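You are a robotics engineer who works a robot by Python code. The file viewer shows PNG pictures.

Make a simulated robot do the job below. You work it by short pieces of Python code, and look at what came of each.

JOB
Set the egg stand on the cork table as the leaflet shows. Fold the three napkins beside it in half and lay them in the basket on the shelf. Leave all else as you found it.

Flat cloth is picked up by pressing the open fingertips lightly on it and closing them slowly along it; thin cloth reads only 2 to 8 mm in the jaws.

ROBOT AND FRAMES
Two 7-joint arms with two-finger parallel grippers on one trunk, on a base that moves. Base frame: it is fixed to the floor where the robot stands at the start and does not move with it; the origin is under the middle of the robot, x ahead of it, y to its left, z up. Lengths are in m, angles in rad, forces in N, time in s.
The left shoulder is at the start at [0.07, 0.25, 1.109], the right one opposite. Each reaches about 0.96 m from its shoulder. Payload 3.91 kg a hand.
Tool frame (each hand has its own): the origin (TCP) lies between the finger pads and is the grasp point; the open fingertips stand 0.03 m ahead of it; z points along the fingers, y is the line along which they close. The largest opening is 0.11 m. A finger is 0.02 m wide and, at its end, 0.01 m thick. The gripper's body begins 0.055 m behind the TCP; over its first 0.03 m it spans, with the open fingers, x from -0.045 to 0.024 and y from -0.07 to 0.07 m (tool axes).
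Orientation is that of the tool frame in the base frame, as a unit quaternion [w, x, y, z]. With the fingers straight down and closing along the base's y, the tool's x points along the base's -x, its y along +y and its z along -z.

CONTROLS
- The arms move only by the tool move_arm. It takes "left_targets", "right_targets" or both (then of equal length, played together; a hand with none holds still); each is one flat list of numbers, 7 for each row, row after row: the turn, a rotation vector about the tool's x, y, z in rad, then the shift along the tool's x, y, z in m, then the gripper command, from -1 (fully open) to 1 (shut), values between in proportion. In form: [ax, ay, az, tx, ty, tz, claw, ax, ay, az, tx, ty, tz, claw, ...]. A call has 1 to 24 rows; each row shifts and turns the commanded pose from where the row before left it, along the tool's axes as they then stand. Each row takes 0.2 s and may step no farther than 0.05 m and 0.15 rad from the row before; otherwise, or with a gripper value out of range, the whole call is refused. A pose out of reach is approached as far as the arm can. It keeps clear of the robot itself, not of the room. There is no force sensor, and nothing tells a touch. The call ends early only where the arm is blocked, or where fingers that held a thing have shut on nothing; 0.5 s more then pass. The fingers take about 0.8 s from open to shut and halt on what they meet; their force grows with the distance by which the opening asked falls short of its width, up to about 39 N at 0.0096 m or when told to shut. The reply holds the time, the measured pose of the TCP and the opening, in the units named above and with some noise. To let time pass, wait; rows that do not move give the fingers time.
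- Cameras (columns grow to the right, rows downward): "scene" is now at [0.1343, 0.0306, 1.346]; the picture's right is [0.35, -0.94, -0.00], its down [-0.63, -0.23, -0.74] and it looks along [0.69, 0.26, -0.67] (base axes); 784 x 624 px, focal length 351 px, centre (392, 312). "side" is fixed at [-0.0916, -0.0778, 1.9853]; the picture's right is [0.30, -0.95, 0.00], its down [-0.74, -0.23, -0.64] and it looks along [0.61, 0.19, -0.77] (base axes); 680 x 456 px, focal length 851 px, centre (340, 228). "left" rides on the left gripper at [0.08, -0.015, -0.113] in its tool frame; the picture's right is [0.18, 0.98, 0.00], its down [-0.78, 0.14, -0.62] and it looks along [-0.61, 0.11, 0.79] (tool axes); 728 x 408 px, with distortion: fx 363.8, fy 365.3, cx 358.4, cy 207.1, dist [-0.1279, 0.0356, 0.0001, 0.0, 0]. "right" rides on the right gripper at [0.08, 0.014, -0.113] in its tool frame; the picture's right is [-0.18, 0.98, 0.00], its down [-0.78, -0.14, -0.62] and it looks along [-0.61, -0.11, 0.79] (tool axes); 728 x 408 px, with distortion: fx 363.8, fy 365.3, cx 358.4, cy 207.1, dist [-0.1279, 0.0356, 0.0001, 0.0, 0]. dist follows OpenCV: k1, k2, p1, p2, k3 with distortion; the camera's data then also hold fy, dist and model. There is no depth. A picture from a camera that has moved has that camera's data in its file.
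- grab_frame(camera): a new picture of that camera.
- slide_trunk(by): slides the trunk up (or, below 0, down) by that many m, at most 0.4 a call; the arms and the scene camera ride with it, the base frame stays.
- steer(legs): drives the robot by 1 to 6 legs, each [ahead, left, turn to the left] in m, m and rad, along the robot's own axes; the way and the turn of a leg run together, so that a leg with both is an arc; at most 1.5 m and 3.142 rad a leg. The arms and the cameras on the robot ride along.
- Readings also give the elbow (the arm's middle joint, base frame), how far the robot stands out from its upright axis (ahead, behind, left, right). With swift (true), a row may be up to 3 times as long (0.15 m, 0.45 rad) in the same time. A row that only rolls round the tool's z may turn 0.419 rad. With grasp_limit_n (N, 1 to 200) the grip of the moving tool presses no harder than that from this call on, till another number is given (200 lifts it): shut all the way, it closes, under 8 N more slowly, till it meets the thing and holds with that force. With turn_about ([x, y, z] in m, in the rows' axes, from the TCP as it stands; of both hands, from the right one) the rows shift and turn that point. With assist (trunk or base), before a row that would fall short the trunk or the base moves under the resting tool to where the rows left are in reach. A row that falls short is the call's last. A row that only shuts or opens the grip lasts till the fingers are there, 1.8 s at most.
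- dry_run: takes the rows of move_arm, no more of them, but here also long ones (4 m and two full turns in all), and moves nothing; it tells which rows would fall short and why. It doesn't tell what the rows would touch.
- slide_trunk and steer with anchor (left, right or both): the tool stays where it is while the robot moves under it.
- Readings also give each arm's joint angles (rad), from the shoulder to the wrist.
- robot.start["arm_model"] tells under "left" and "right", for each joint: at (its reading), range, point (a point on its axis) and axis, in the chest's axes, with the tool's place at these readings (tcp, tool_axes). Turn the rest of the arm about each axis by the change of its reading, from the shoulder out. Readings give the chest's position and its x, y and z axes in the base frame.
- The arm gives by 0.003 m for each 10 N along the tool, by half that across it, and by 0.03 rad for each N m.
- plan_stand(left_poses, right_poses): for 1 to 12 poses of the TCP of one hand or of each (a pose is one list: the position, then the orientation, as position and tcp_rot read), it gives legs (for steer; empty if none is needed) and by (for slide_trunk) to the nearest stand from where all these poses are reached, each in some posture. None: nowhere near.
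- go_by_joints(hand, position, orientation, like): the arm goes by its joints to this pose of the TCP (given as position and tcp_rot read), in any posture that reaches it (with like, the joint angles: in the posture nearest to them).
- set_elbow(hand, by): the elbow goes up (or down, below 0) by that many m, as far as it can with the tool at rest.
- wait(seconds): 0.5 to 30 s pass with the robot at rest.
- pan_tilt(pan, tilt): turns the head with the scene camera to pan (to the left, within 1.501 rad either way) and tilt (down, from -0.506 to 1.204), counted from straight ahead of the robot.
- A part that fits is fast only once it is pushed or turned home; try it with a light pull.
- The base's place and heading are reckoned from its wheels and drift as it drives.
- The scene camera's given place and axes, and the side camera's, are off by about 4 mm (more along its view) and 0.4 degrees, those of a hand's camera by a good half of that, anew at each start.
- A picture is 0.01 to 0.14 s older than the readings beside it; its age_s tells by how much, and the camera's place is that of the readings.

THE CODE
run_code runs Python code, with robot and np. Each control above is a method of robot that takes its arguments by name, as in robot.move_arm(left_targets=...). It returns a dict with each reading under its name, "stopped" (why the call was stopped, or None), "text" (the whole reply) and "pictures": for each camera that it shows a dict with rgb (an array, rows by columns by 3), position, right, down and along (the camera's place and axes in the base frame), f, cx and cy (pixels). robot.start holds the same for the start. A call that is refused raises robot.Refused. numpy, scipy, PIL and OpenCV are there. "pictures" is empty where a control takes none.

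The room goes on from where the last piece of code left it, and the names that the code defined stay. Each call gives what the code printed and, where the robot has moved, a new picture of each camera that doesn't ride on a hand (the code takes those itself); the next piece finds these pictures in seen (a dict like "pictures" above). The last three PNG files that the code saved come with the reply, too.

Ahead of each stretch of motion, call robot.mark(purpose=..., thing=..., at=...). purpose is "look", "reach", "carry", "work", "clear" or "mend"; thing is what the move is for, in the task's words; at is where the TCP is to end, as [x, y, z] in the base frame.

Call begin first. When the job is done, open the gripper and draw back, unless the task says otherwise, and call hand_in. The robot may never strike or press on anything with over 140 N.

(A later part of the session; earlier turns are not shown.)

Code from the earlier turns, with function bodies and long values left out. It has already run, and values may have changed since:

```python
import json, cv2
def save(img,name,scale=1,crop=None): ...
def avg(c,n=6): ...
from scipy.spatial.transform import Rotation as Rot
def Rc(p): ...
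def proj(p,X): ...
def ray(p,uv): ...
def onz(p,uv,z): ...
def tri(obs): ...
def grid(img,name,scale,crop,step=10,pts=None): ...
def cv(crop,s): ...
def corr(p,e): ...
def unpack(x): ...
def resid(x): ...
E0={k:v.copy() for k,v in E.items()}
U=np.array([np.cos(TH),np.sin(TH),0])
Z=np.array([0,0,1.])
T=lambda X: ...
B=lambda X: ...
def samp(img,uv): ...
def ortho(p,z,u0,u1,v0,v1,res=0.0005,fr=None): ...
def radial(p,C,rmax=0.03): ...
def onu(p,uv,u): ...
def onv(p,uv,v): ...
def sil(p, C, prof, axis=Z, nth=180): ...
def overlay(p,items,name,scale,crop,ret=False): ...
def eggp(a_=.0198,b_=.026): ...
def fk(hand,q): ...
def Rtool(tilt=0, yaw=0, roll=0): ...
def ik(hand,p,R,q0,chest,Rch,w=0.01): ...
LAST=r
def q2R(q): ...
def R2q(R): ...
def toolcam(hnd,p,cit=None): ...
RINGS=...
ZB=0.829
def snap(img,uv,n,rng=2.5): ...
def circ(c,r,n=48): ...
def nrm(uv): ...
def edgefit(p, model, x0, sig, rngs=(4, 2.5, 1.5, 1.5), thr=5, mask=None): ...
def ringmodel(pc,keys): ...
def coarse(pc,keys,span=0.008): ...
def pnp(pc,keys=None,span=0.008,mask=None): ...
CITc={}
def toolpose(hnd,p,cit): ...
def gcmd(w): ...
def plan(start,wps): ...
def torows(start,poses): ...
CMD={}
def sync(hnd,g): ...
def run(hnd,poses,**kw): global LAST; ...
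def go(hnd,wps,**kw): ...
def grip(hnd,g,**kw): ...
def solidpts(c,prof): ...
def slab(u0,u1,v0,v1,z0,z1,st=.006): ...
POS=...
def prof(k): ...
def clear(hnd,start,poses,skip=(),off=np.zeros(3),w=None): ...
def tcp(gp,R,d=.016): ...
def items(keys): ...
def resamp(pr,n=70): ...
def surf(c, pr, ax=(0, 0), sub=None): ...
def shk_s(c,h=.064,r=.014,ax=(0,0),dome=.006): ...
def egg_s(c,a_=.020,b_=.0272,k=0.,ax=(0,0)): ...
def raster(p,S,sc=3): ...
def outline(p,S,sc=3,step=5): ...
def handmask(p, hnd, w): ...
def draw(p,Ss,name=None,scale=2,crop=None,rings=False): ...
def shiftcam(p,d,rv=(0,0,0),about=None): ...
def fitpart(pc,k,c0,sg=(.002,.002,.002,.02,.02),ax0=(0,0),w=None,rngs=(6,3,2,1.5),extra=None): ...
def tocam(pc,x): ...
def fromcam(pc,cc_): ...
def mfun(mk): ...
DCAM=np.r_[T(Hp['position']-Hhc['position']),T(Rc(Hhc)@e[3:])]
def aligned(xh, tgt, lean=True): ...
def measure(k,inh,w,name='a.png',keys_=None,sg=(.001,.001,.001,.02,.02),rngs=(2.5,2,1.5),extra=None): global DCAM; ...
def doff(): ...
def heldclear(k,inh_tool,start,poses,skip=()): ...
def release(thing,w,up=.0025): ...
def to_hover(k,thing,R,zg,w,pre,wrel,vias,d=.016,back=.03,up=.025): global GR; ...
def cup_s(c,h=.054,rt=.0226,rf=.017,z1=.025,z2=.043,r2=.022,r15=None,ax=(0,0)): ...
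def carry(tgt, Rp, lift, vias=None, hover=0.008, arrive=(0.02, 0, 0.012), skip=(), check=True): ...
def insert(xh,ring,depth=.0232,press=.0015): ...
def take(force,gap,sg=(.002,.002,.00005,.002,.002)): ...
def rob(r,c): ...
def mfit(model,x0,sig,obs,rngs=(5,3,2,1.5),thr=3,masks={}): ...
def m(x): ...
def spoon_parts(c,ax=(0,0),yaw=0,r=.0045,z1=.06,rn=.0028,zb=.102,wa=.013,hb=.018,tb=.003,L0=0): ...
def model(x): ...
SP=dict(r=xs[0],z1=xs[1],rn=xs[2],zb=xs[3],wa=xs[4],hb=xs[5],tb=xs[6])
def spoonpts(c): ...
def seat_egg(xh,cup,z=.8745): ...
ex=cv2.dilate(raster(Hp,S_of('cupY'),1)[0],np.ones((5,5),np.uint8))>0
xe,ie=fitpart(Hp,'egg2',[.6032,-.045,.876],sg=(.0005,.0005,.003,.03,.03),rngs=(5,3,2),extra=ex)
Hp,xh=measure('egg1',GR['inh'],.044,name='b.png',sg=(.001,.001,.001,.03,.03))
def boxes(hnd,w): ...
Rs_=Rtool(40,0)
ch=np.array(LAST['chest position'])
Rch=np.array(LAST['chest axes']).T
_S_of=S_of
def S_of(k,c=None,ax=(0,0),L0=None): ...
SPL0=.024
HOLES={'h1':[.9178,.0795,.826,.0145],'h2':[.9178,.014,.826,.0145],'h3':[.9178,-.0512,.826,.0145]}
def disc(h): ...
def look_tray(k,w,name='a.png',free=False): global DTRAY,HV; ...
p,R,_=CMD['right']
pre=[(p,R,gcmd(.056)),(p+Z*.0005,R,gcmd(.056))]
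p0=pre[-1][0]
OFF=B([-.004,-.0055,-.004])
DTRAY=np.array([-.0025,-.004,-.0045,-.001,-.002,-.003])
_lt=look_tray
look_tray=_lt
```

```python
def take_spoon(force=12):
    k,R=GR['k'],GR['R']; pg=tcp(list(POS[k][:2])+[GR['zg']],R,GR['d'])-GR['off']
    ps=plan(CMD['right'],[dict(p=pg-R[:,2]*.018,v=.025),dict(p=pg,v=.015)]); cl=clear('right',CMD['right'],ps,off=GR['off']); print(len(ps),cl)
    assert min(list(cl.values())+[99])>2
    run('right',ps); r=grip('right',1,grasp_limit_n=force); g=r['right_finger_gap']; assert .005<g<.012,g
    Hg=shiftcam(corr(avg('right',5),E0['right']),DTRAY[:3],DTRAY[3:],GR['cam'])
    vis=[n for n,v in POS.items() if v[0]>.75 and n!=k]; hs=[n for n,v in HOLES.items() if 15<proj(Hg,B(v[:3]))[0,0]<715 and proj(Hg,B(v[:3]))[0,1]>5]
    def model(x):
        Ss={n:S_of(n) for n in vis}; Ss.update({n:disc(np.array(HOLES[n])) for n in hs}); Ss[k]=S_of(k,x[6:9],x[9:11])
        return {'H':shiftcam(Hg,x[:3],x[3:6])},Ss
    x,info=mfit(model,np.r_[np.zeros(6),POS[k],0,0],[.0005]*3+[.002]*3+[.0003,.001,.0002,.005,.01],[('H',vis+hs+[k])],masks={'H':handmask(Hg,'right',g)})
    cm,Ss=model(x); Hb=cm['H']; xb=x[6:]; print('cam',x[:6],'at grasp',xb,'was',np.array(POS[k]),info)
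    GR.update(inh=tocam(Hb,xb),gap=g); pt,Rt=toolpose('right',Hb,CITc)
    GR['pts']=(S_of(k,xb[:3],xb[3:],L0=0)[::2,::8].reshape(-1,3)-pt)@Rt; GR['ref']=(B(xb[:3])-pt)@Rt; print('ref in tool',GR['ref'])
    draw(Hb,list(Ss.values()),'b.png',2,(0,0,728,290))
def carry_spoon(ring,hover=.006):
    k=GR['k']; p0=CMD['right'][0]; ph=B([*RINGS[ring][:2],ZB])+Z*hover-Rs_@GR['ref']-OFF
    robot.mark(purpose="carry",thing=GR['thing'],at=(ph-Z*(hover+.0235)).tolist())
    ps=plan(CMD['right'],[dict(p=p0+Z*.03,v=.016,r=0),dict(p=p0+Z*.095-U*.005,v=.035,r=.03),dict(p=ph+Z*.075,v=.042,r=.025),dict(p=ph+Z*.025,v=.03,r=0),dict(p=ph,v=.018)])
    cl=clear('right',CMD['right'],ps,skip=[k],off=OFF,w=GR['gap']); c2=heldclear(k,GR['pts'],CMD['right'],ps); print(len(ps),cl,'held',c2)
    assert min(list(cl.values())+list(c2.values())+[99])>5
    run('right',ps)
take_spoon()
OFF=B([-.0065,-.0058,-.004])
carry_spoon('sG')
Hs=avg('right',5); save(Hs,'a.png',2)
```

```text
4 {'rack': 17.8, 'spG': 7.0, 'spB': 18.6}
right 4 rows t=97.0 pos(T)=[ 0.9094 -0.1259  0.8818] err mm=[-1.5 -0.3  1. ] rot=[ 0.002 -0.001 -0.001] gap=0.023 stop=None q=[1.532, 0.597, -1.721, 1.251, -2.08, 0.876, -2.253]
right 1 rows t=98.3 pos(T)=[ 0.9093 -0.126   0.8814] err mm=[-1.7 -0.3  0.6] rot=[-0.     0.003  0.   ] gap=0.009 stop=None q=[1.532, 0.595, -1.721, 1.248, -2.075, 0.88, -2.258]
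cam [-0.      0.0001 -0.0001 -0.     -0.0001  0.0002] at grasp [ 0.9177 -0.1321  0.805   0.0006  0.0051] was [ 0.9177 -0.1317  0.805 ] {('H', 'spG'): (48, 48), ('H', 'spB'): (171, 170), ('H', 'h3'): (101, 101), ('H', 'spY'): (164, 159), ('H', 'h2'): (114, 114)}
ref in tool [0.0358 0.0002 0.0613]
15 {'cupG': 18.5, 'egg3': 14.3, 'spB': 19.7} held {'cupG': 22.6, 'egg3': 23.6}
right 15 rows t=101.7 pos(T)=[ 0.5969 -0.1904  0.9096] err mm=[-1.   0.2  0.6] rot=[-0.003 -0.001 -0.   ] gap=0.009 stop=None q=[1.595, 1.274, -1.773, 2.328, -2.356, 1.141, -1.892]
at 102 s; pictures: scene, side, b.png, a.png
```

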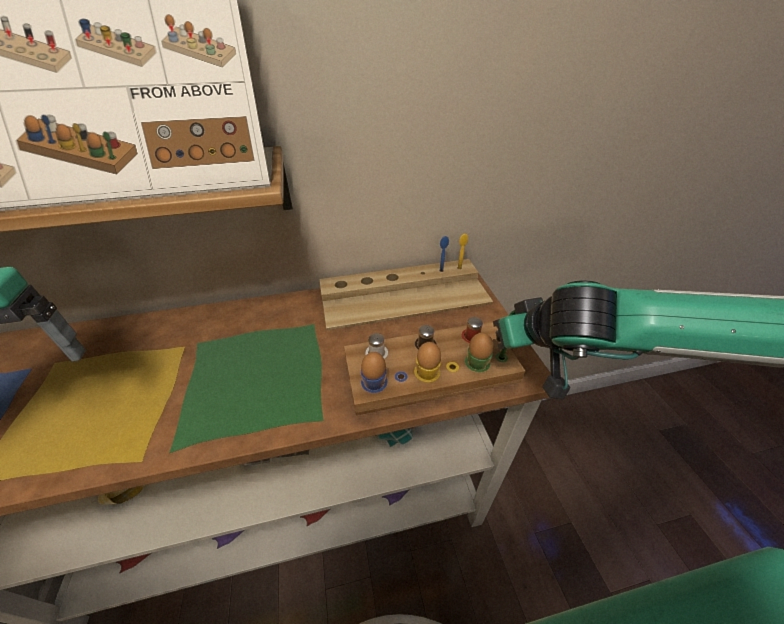

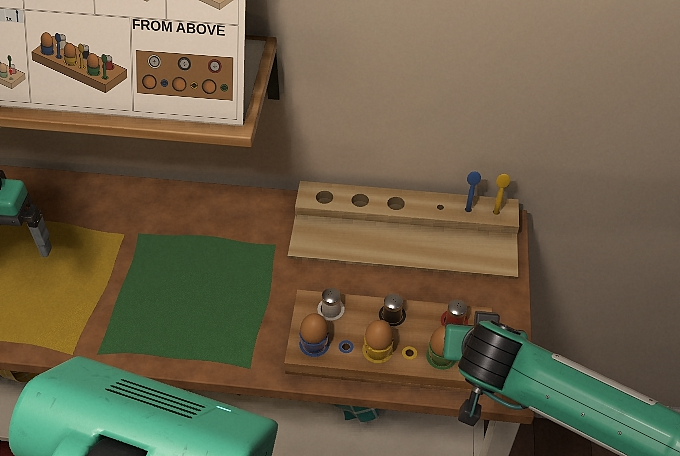

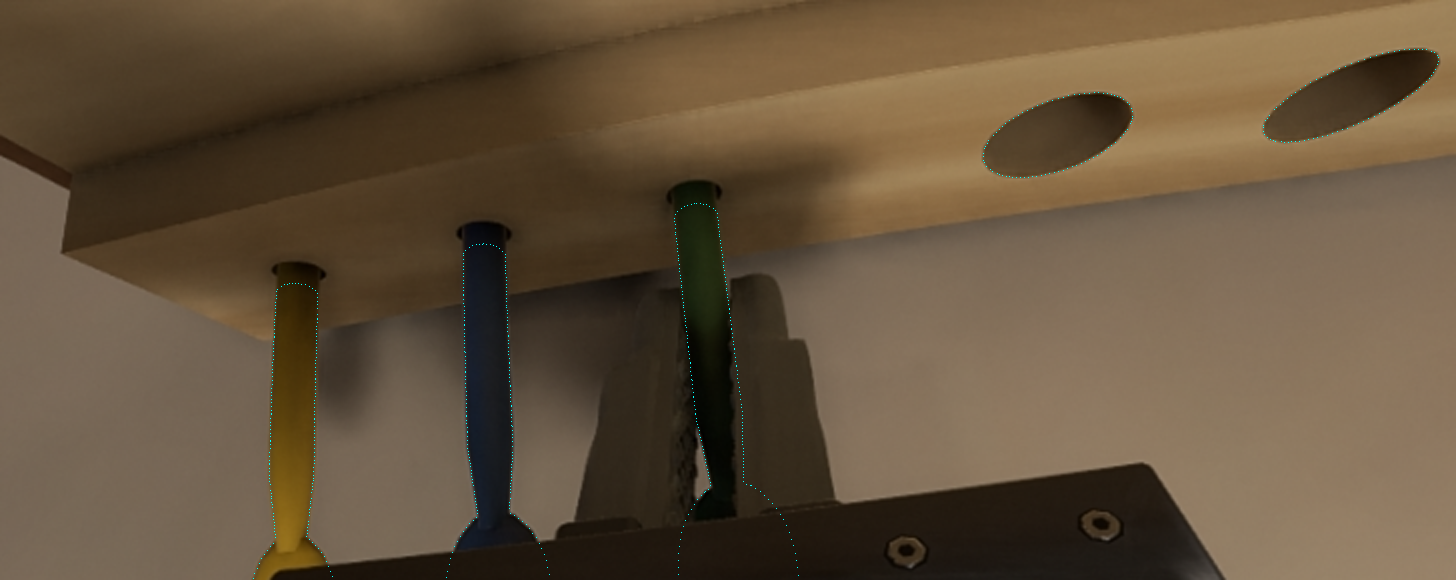

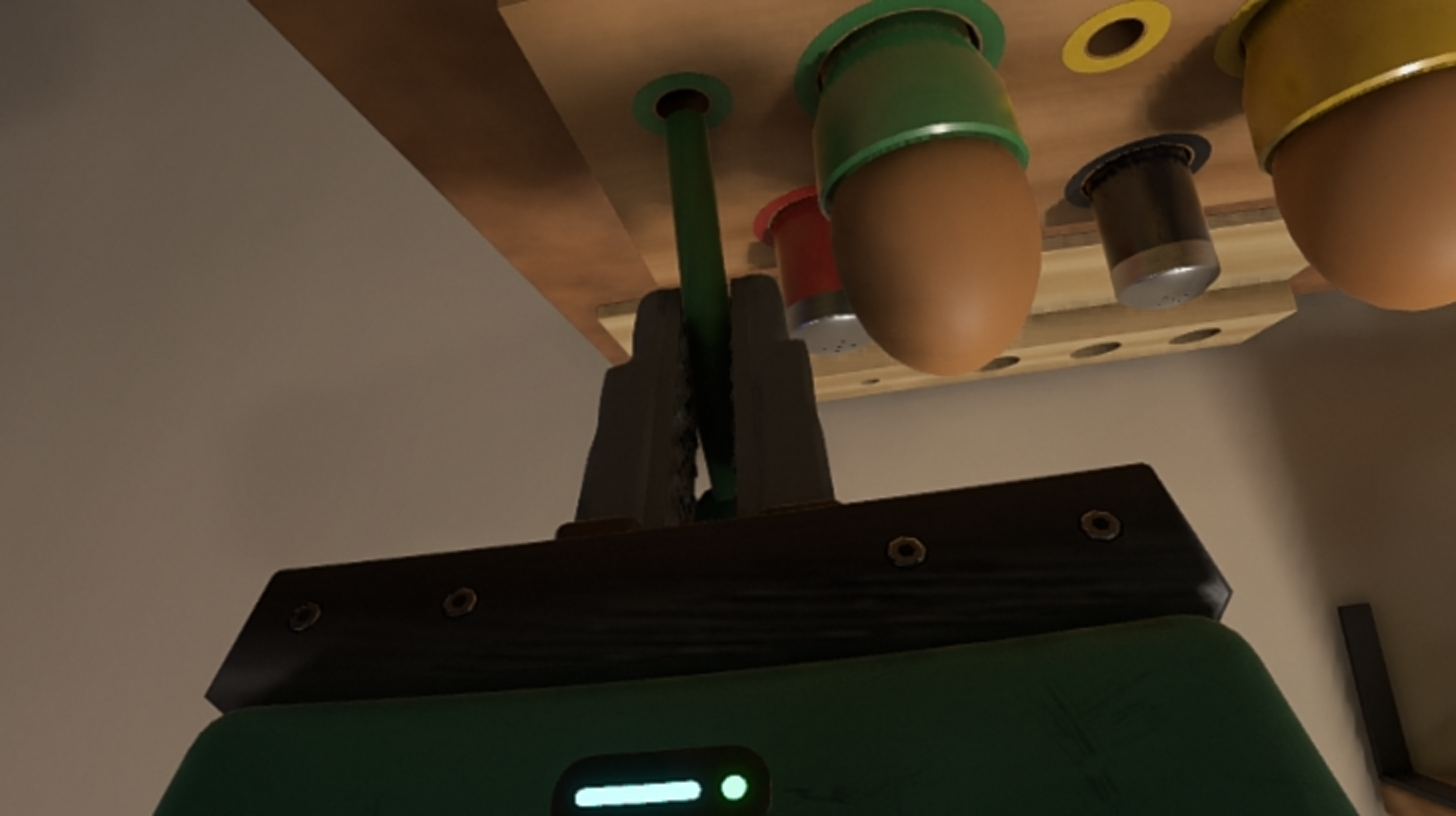

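```python
def regring(Hs,k,inh,w):
    global DCAM
    Hhc=corr(Hs,E0['right']); Hg=shiftcam(Hhc,DCAM[:3],DCAM[3:]); xp=fromcam(Hg,inh)
    mk=handmask(Hs,'right',w)|(cv2.dilate(raster(Hg,S_of(k,xp[:3],xp[3:],L0=0),1)[0],np.ones((9,9),np.uint8))>0)
    for k2,v in POS.items():
        if k2!=k and v[0]<.72:
            S=S_of(k2); S=S[S[:,0,2]>ZB]; mk|=cv2.dilate(raster(Hg,S,1)[0],np.ones((5,5),np.uint8))>0
    Hp,e,info=pnp(Hg,None,mask=mfun(mk),span=.004)
    DCAM=np.r_[T(Hp['position']-Hhc['position']),T(Rot.from_matrix(Rc(Hp)@Rc(Hhc).T).as_rotvec())]
    print('dcam',DCAM,'rings',info['inl'],'/',info['n']); return Hp
DCAM=np.array([-.005,-.004,-.004,0,.002,-.004])
Hp=regring(Hs,'spG',GR['inh'],.009); xp=fromcam(Hp,GR['inh']); print('pred',xp,'ring',RINGS['sG'])
def m(x): return {'H':Hp},{'s':spoon_parts(x[:3],x[3:5],0,L0=x[5],**SP)}
xx,i3=mfit(m,np.r_[xp,0],[.0001,.0005,.0001,.002,.005,.002],[('H',['s'])],masks={'H':handmask(Hp,'right',.009)},rngs=(4,2.5,1.5)); print(xx,i3)
draw(Hp,[m(xx)[1]['s']],'a.png',8,(270,0,440,160),rings=True)
Sn=avg('scene',6); Sp,_,inf=pnp(corr(Sn,E0['scene']),['sB','sY','rB','rY','sG']); print(inf['inl'])
draw(Sp,[m(xx)[1]['s']],'b.png',12,(440,300,540,390),rings=True)
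```

```text
dcam [-0.0058 -0.0036 -0.0055 -0.0021  0.0003 -0.0039] rings 113 / 115
pred [ 0.603  -0.1962  0.8333 -0.      0.0072] ring (0.6034, -0.1963, 0.0118)
[ 0.603  -0.1962  0.8333 -0.      0.0068 -0.0004] {('H', 's'): (116, 108)}
80
at 102 s; pictures: a.png, b.png
```

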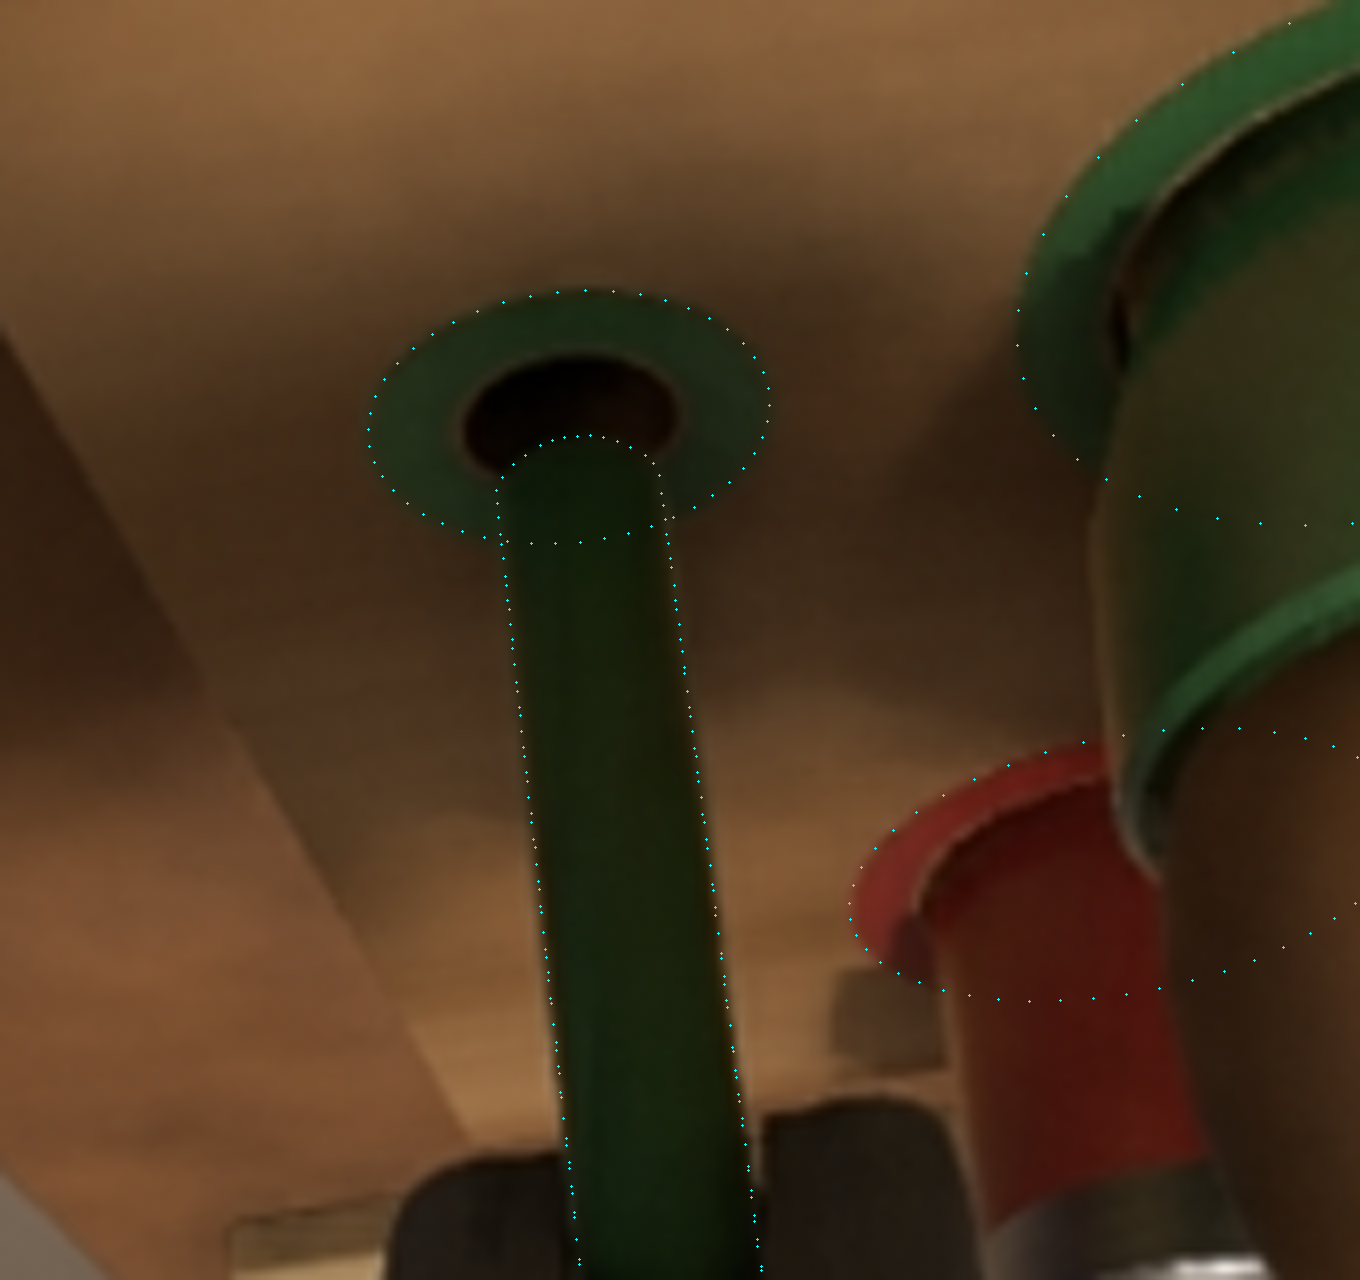

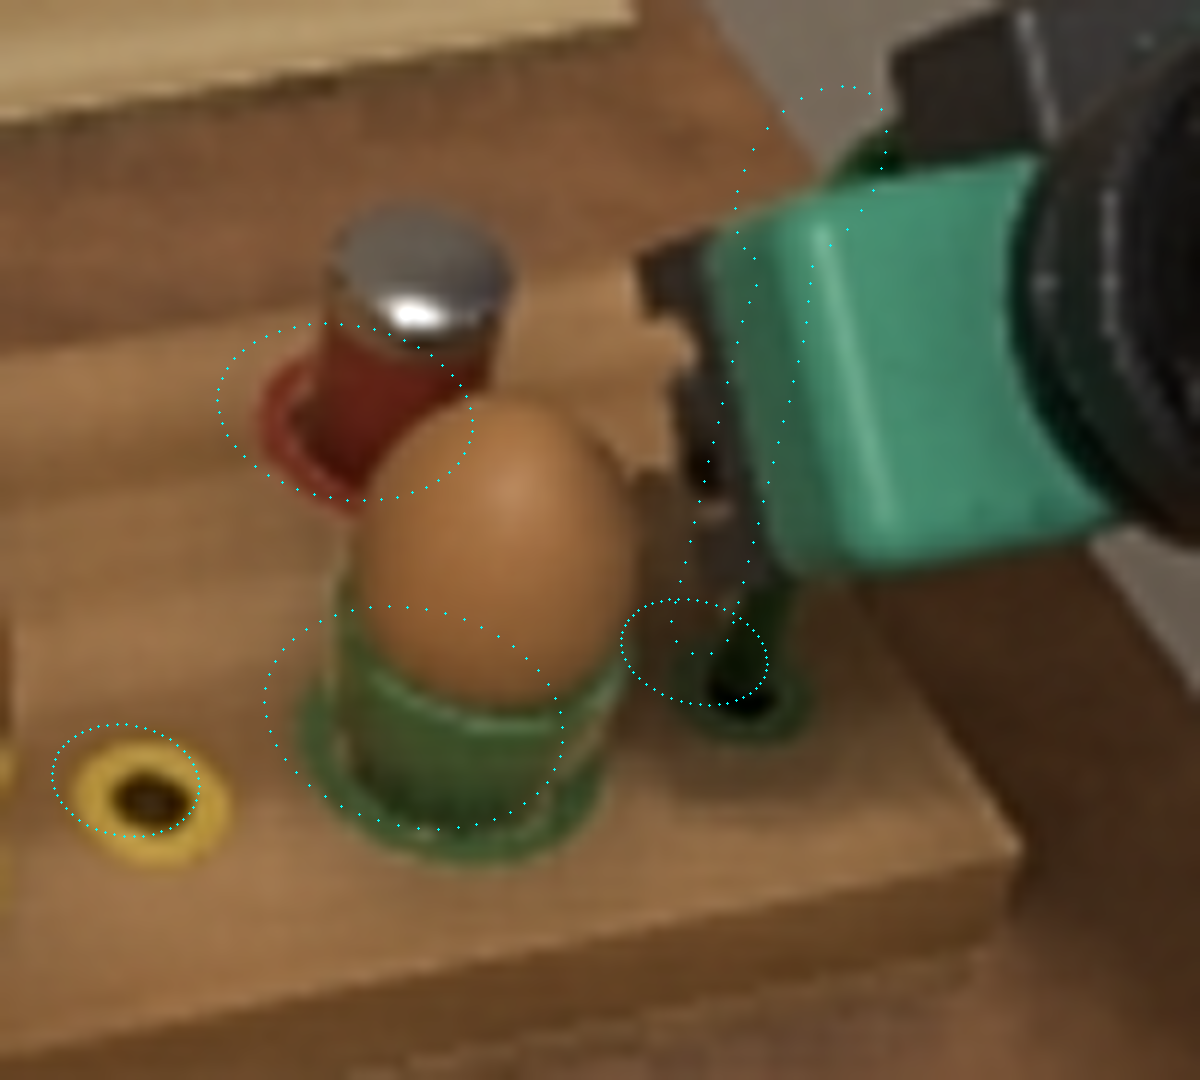

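```python
def insert_sp(xh,ring):
    p1,R1=aligned(xh,[*RINGS[ring][:2],ZB])
    run('right',[(p1+Z*z,R1,1) for z in(.0018,-.002,-.009,-.017,-.0228,-.0242)])
def check_sp(k):
    Hs=avg('right',4); Hp=regring(Hs,k,GR['inh'],.009); xp=fromcam(Hp,GR['inh']); print('end at',xp)
    draw(Hp,[S_of(k,xp[:3],xp[3:],L0=0)],'a.png',4,(200,0,560,280),rings=True); return Hp,xp
insert_sp(xx[:5],'sG')
Hp,xp=check_sp('spG')
```

```text
right 6 rows t=103.1 pos(T)=[ 0.5965 -0.1908  0.8823] err mm=[-1.8  0.6  1.8] rot=[-0.     0.001 -0.001] gap=0.009 stop=None q=[1.532, 1.269, -1.792, 2.313, -2.435, 1.098, -1.854]
dcam [-0.0056 -0.004  -0.0059 -0.0022  0.0007 -0.0027] rings 114 / 119
end at [ 0.603  -0.196   0.8056 -0.0007 -0.0023]
at 103 s; pictures: scene, side, a.png
```

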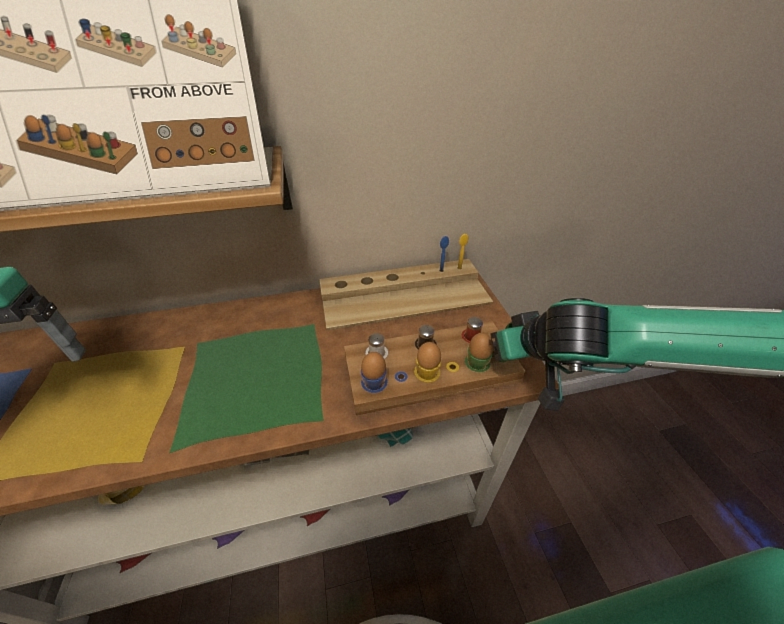

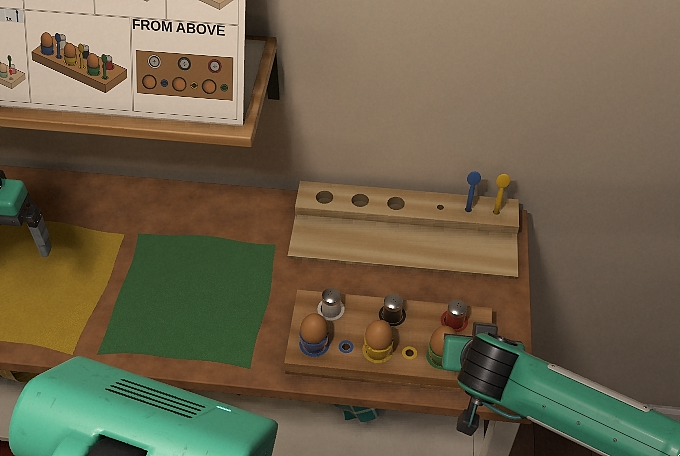

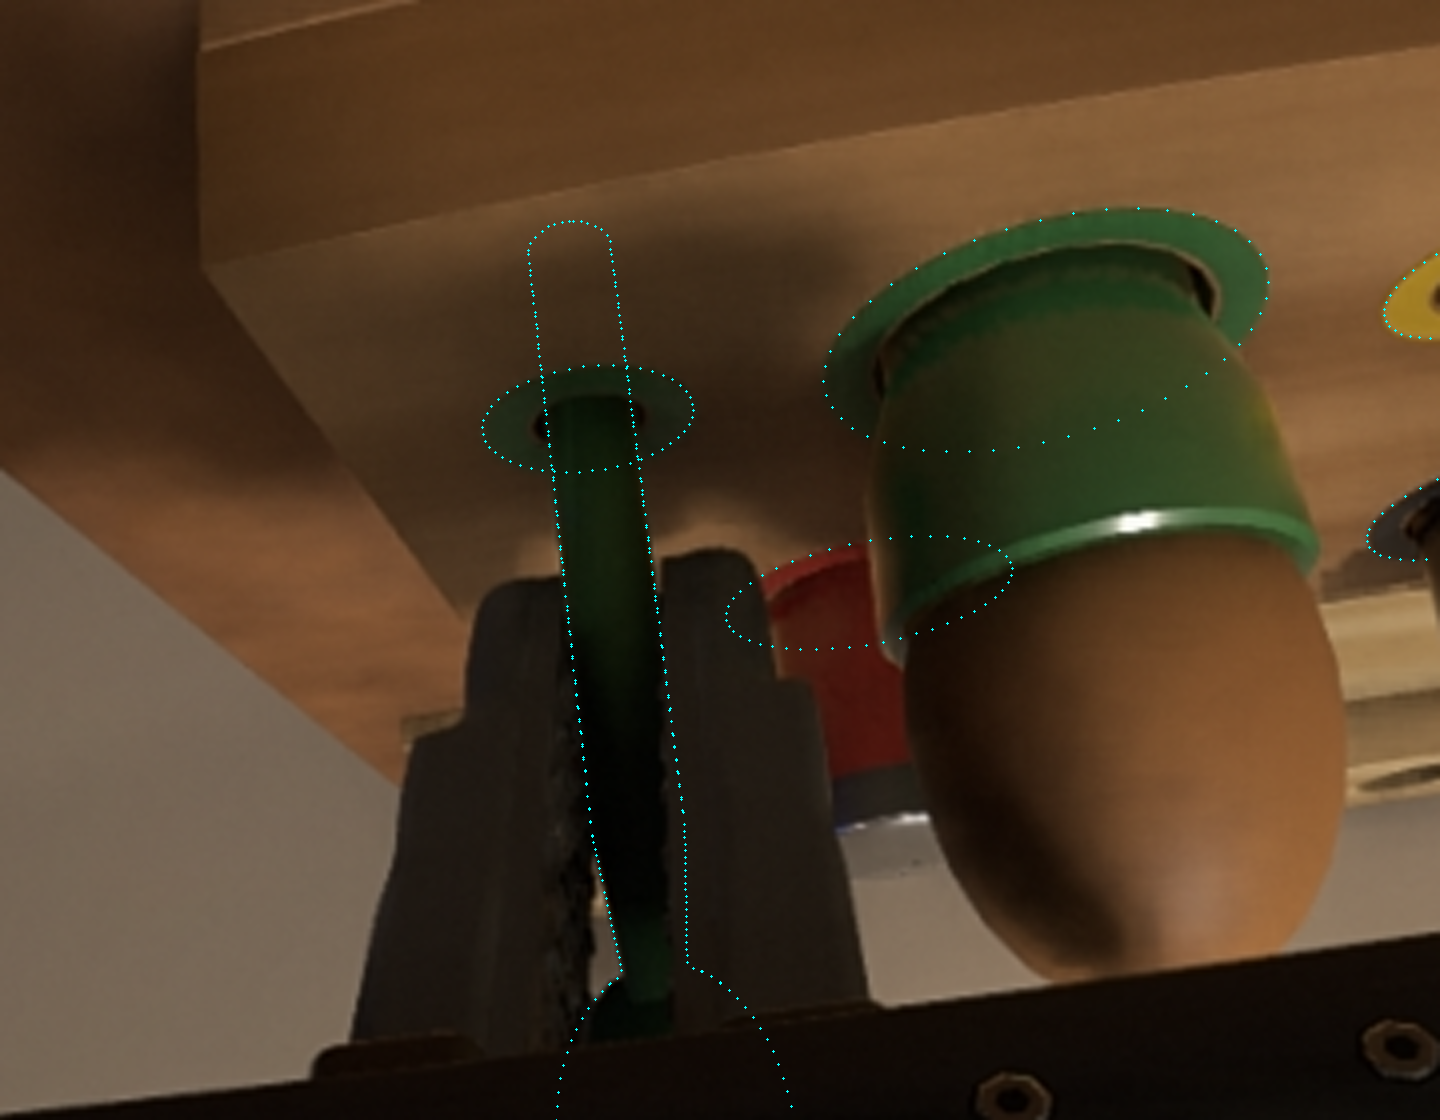

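```python
def leave_spoon(thing):
    p,R,_=CMD['right']; robot.mark(purpose="clear",thing=thing,at=(p-R[:,2]*.04).tolist())
    pre=[(p+Z*.0006,R,gcmd(.018)),(p+Z*.0008,R,gcmd(.018))]
    p0=pre[-1][0]
    return pre,[dict(p=p0-R[:,2]*.042,v=.02,r=.008),dict(p=p0-R[:,2]*.042+Z*.072,v=.035,r=.018)]
pre,vias=leave_spoon("green spoon"); POS['spG']=[.6032,-.1962,.8055]
HOLES['hG']=[.9177,-.1317,HOLES['h1'][2],.0062]
OFF=B([-.0058,-.0062,-.005]); DTRAY=np.array([-.004,-.0045,-.0057,-.002,-.0014,-.004])
to_hover('spY',"yellow spoon",Rs_,.862,.024,pre,.018,vias+[dict(p=B([.80,-.22,.975]),g=gcmd(.024),r=.04)],d=.018,back=.045,up=.0)
```

```text
right 2 rows t=103.9 pos(T)=[ 0.5973 -0.1914  0.8825] err mm=[-1.  -0.1  1.2] rot=[-0.     0.001 -0.001] gap=0.0182 stop=None q=[1.534, 1.271, -1.792, 2.309, -2.431, 1.098, -1.857]
13 {'board': 17.6, 'cupG': 9.5, 'egg3': 6.8, 'spG': 2.9, 'spY': 11.8}
right 13 rows t=107.2 pos(T)=[ 0.8818 -0.2258  0.9171] err mm=[-1.7  0.6  1.8] rot=[0.001 0.001 0.003] gap=0.0241 stop=None q=[1.604, 0.803, -1.733, 1.351, -1.965, 0.866, -2.414]
dtray [-0.004  -0.0052 -0.0057 -0.0008 -0.0009 -0.0034 -0.      0.0001 -0.     -0.    ] off [-0.0055 -0.0064 -0.0044] {'spY': (193, 184), 'spB': (226, 218), 'hG': (33, 33)}
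at 107 s; pictures: scene, side, a.png
```

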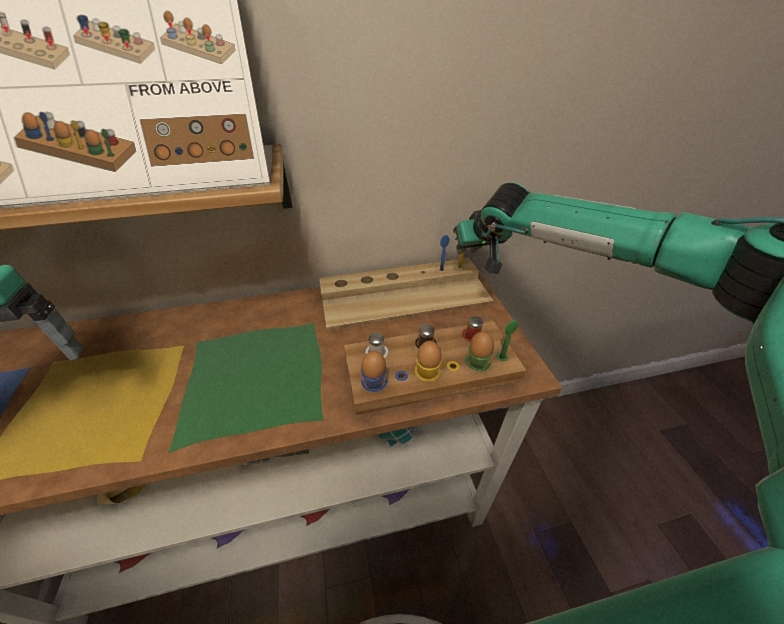

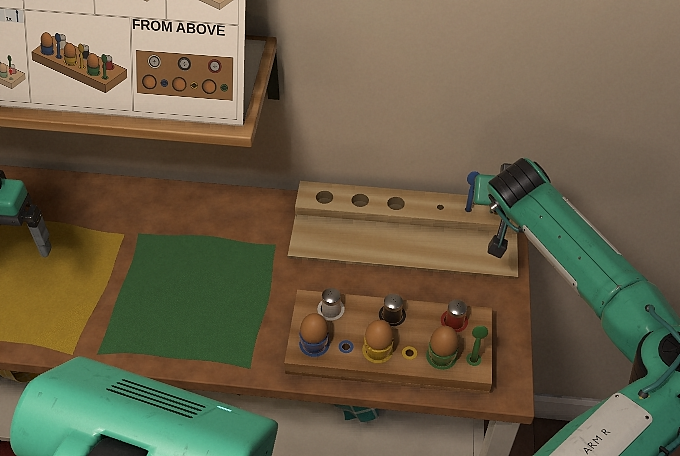

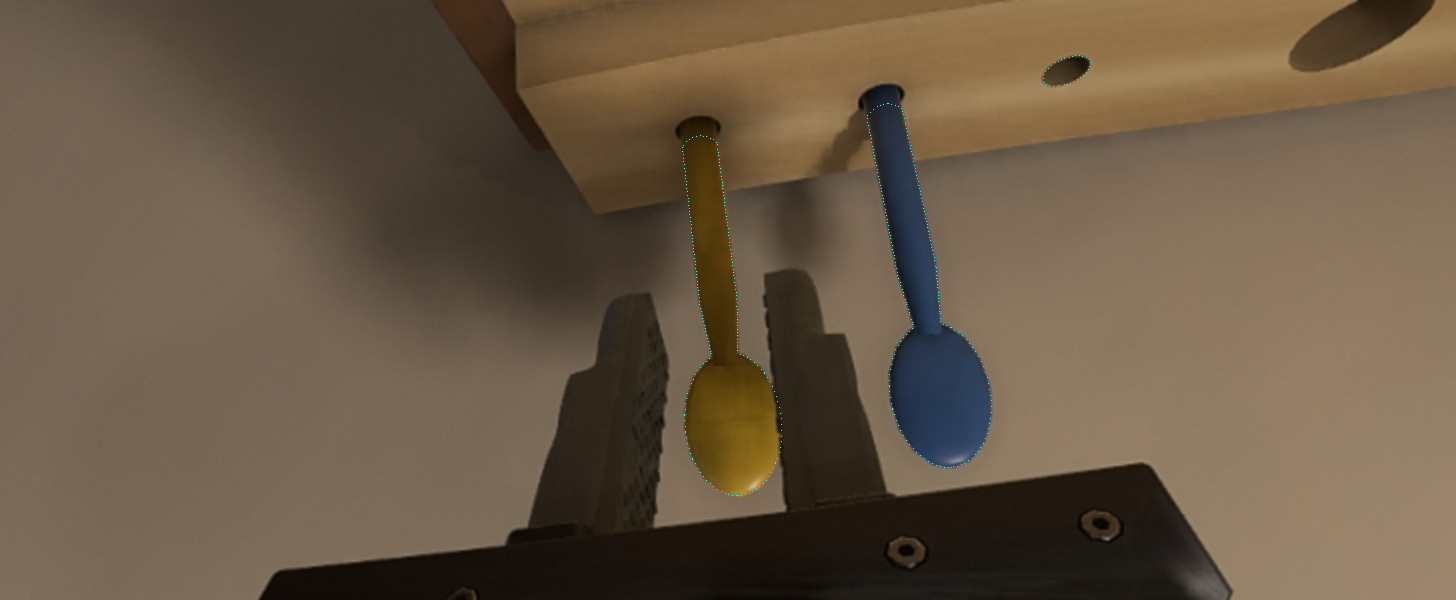

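```python
take_spoon()
OFF=B([-.0062,-.0045,-.005])
carry_spoon('sY',hover=.006)
def meas_sp(k):
    Hs=avg('right',5); Hp=regring(Hs,k,GR['inh'],.009); xp=fromcam(Hp,GR['inh']); print('pred',xp)
    def m(x): return {'H':Hp},{'s':spoon_parts(x[:3],x[3:5],0,L0=x[5],**SP)}
    xx,i3=mfit(m,np.r_[xp,0],[.0001,.0005,.0001,.002,.005,.002],[('H',['s'])],masks={'H':handmask(Hp,'right',.009)},rngs=(3,2,1.5)); print(xx,i3)
    draw(Hp,[m(xx)[1]['s']],'a.png',5,(200,0,500,200),rings=True); return xx
DCAM=np.array([-.005,-.003,-.0055,-.002,0,-.004])
xx=meas_sp('spY'); print(RINGS['sY'])
```

```text
4 {'rack': 17.8, 'spB': 18.4, 'spY': 7.1}
right 4 rows t=108.5 pos(T)=[ 0.9107 -0.2265  0.8814] err mm=[-1.4 -0.3  1.2] rot=[-0.001  0.001  0.002] gap=0.0241 stop=None q=[1.541, 0.726, -1.731, 1.203, -1.948, 0.796, -2.468]
right 1 rows t=109.8 pos(T)=[ 0.9111 -0.2256  0.8819] err mm=[-0.9  0.6  1.7] rot=[ 0.002 -0.003  0.004] gap=0.009 stop=None q=[1.539, 0.728, -1.73, 1.204, -1.953, 0.791, -2.464]
cam [-0.     -0.     -0.0002 -0.0001  0.0005  0.0005] at grasp [ 0.9181 -0.232   0.805  -0.0003 -0.0048] was [ 0.9181 -0.2325  0.805 ] {('H', 'spY'): (52, 38), ('H', 'spB'): (186, 183), ('H', 'hG'): (40, 40)}
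ref in tool [0.037  0.0007 0.0607]
16 {'rack': 19.7, 'cupG': 18.9, 'cupY': 19.4, 'egg2': 15.1, 'egg3': 14.4, 'spB': 17.3} held {'cupG': 23.4, 'cupY': 22.8, 'egg2': 23.9, 'egg3': 24.4, 'spB': 24.8}
right 16 rows t=113.4 pos(T)=[ 0.5968 -0.0915  0.9109] err mm=[-2.1  0.1  0.6] rot=[0.003 0.001 0.002] gap=0.0087 stop=None q=[1.625, 0.984, -1.803, 2.344, -2.389, 1.314, -1.63]
dcam [-0.0049 -0.0029 -0.0053 -0.0023  0.0017 -0.0041] rings 160 / 164
pred [ 0.6024 -0.0953  0.8344  0.0078 -0.0052]
[ 0.6024 -0.0954  0.8344  0.0078 -0.0059  0.0003] {('H', 's'): (115, 104)}
(0.6034, -0.0954, 0.0118)
at 113 s; pictures: scene, side, b.png, a.png
```

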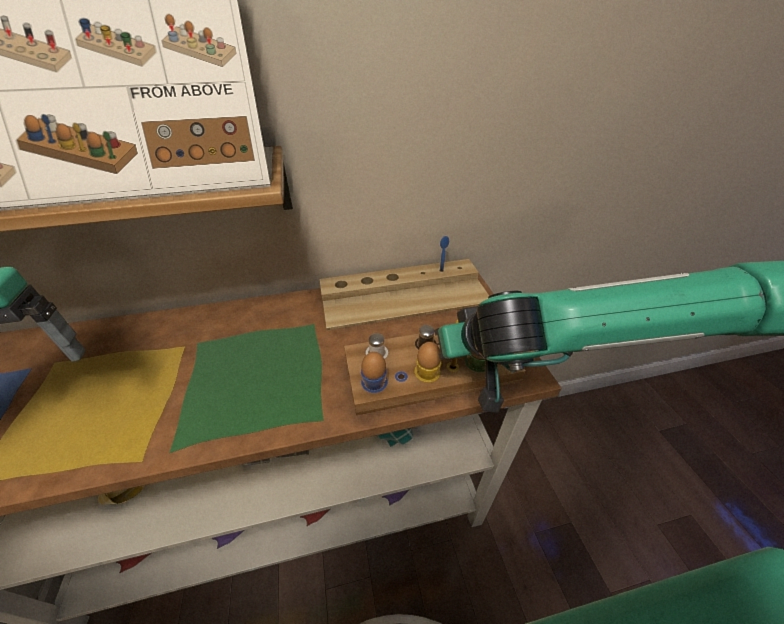

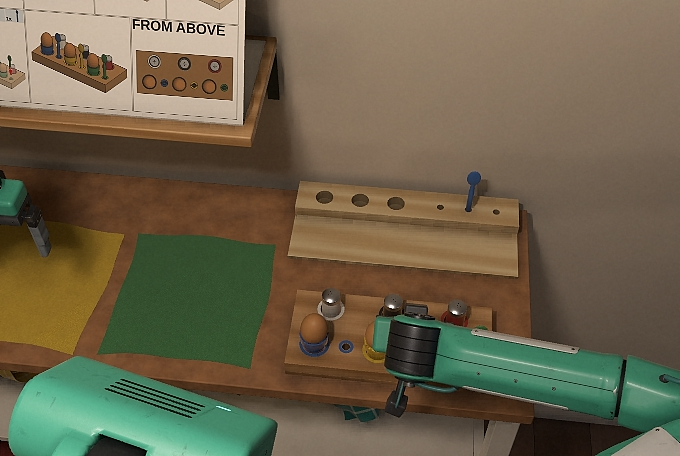

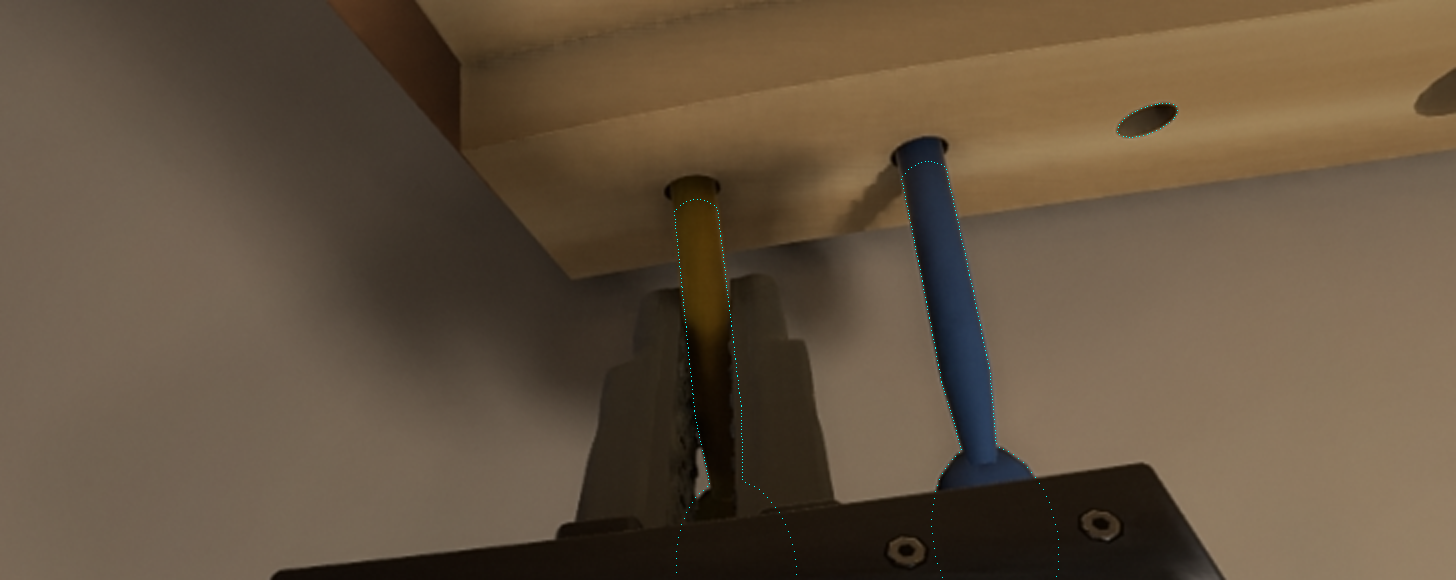

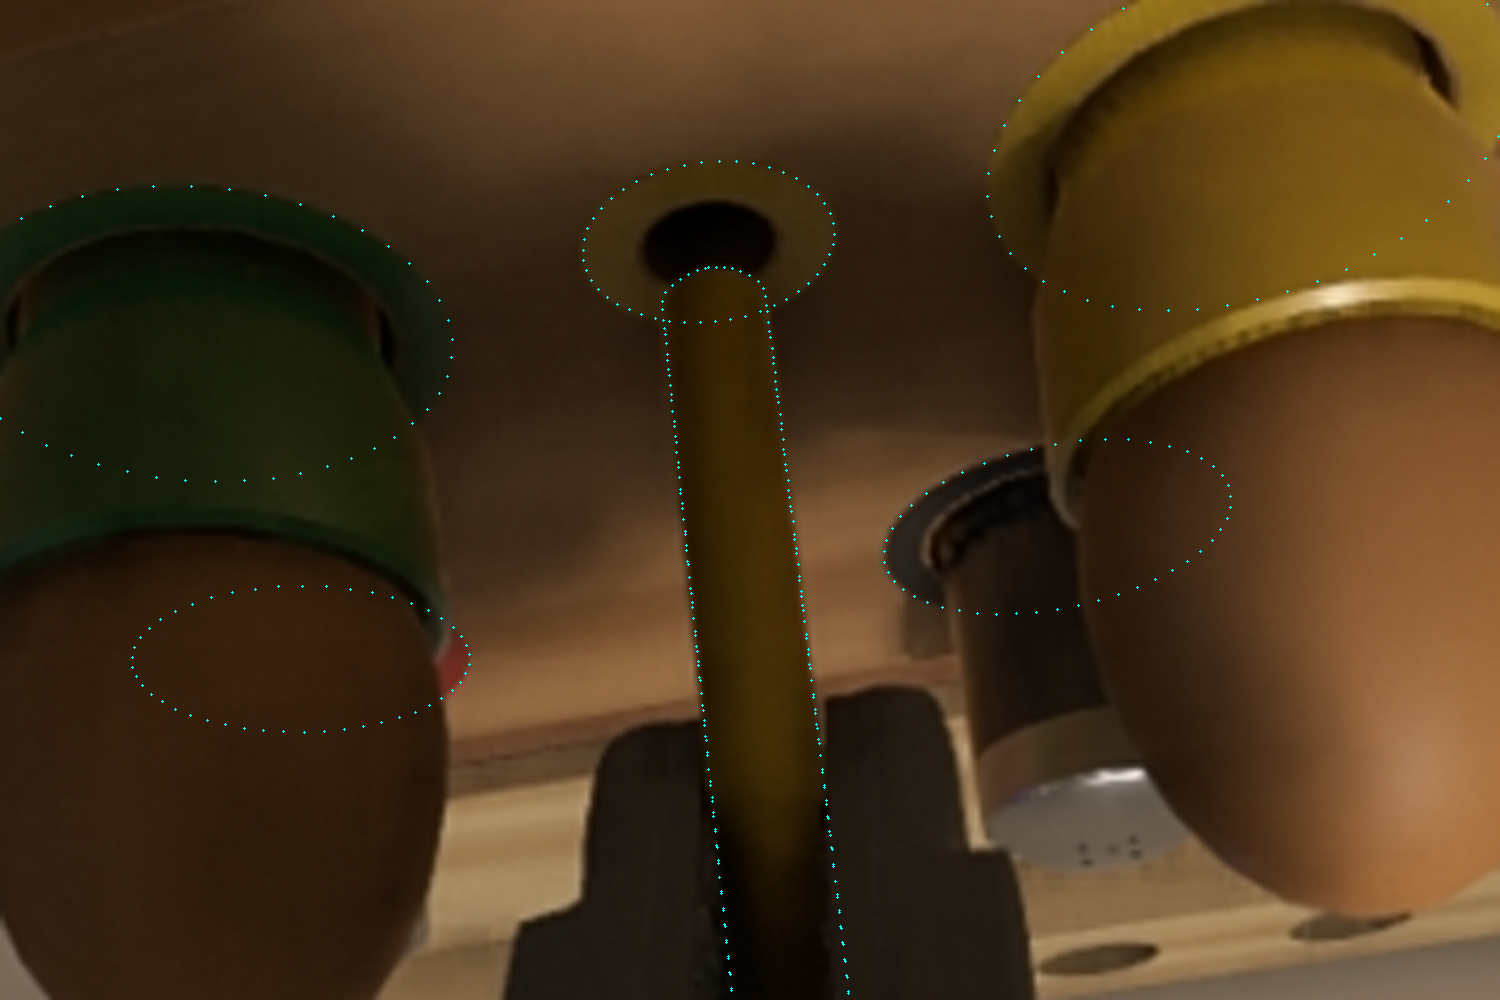

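```python
insert_sp(xx[:5],'sY')
Hp,xp=check_sp('spY')
```

```text
right 6 rows t=115.0 pos(T)=[ 0.5973 -0.0905  0.882 ] err mm=[-2.   0.6  1.4] rot=[ 0.007  0.003 -0.001] gap=0.0087 stop=None q=[1.562, 0.972, -1.831, 2.328, -2.484, 1.297, -1.597]
dcam [-0.0051 -0.0032 -0.0053 -0.0018  0.0035 -0.0035] rings 176 / 177
end at [ 0.6032 -0.0948  0.8051  0.0022 -0.0035]
at 115 s; pictures: scene, side, a.png
```

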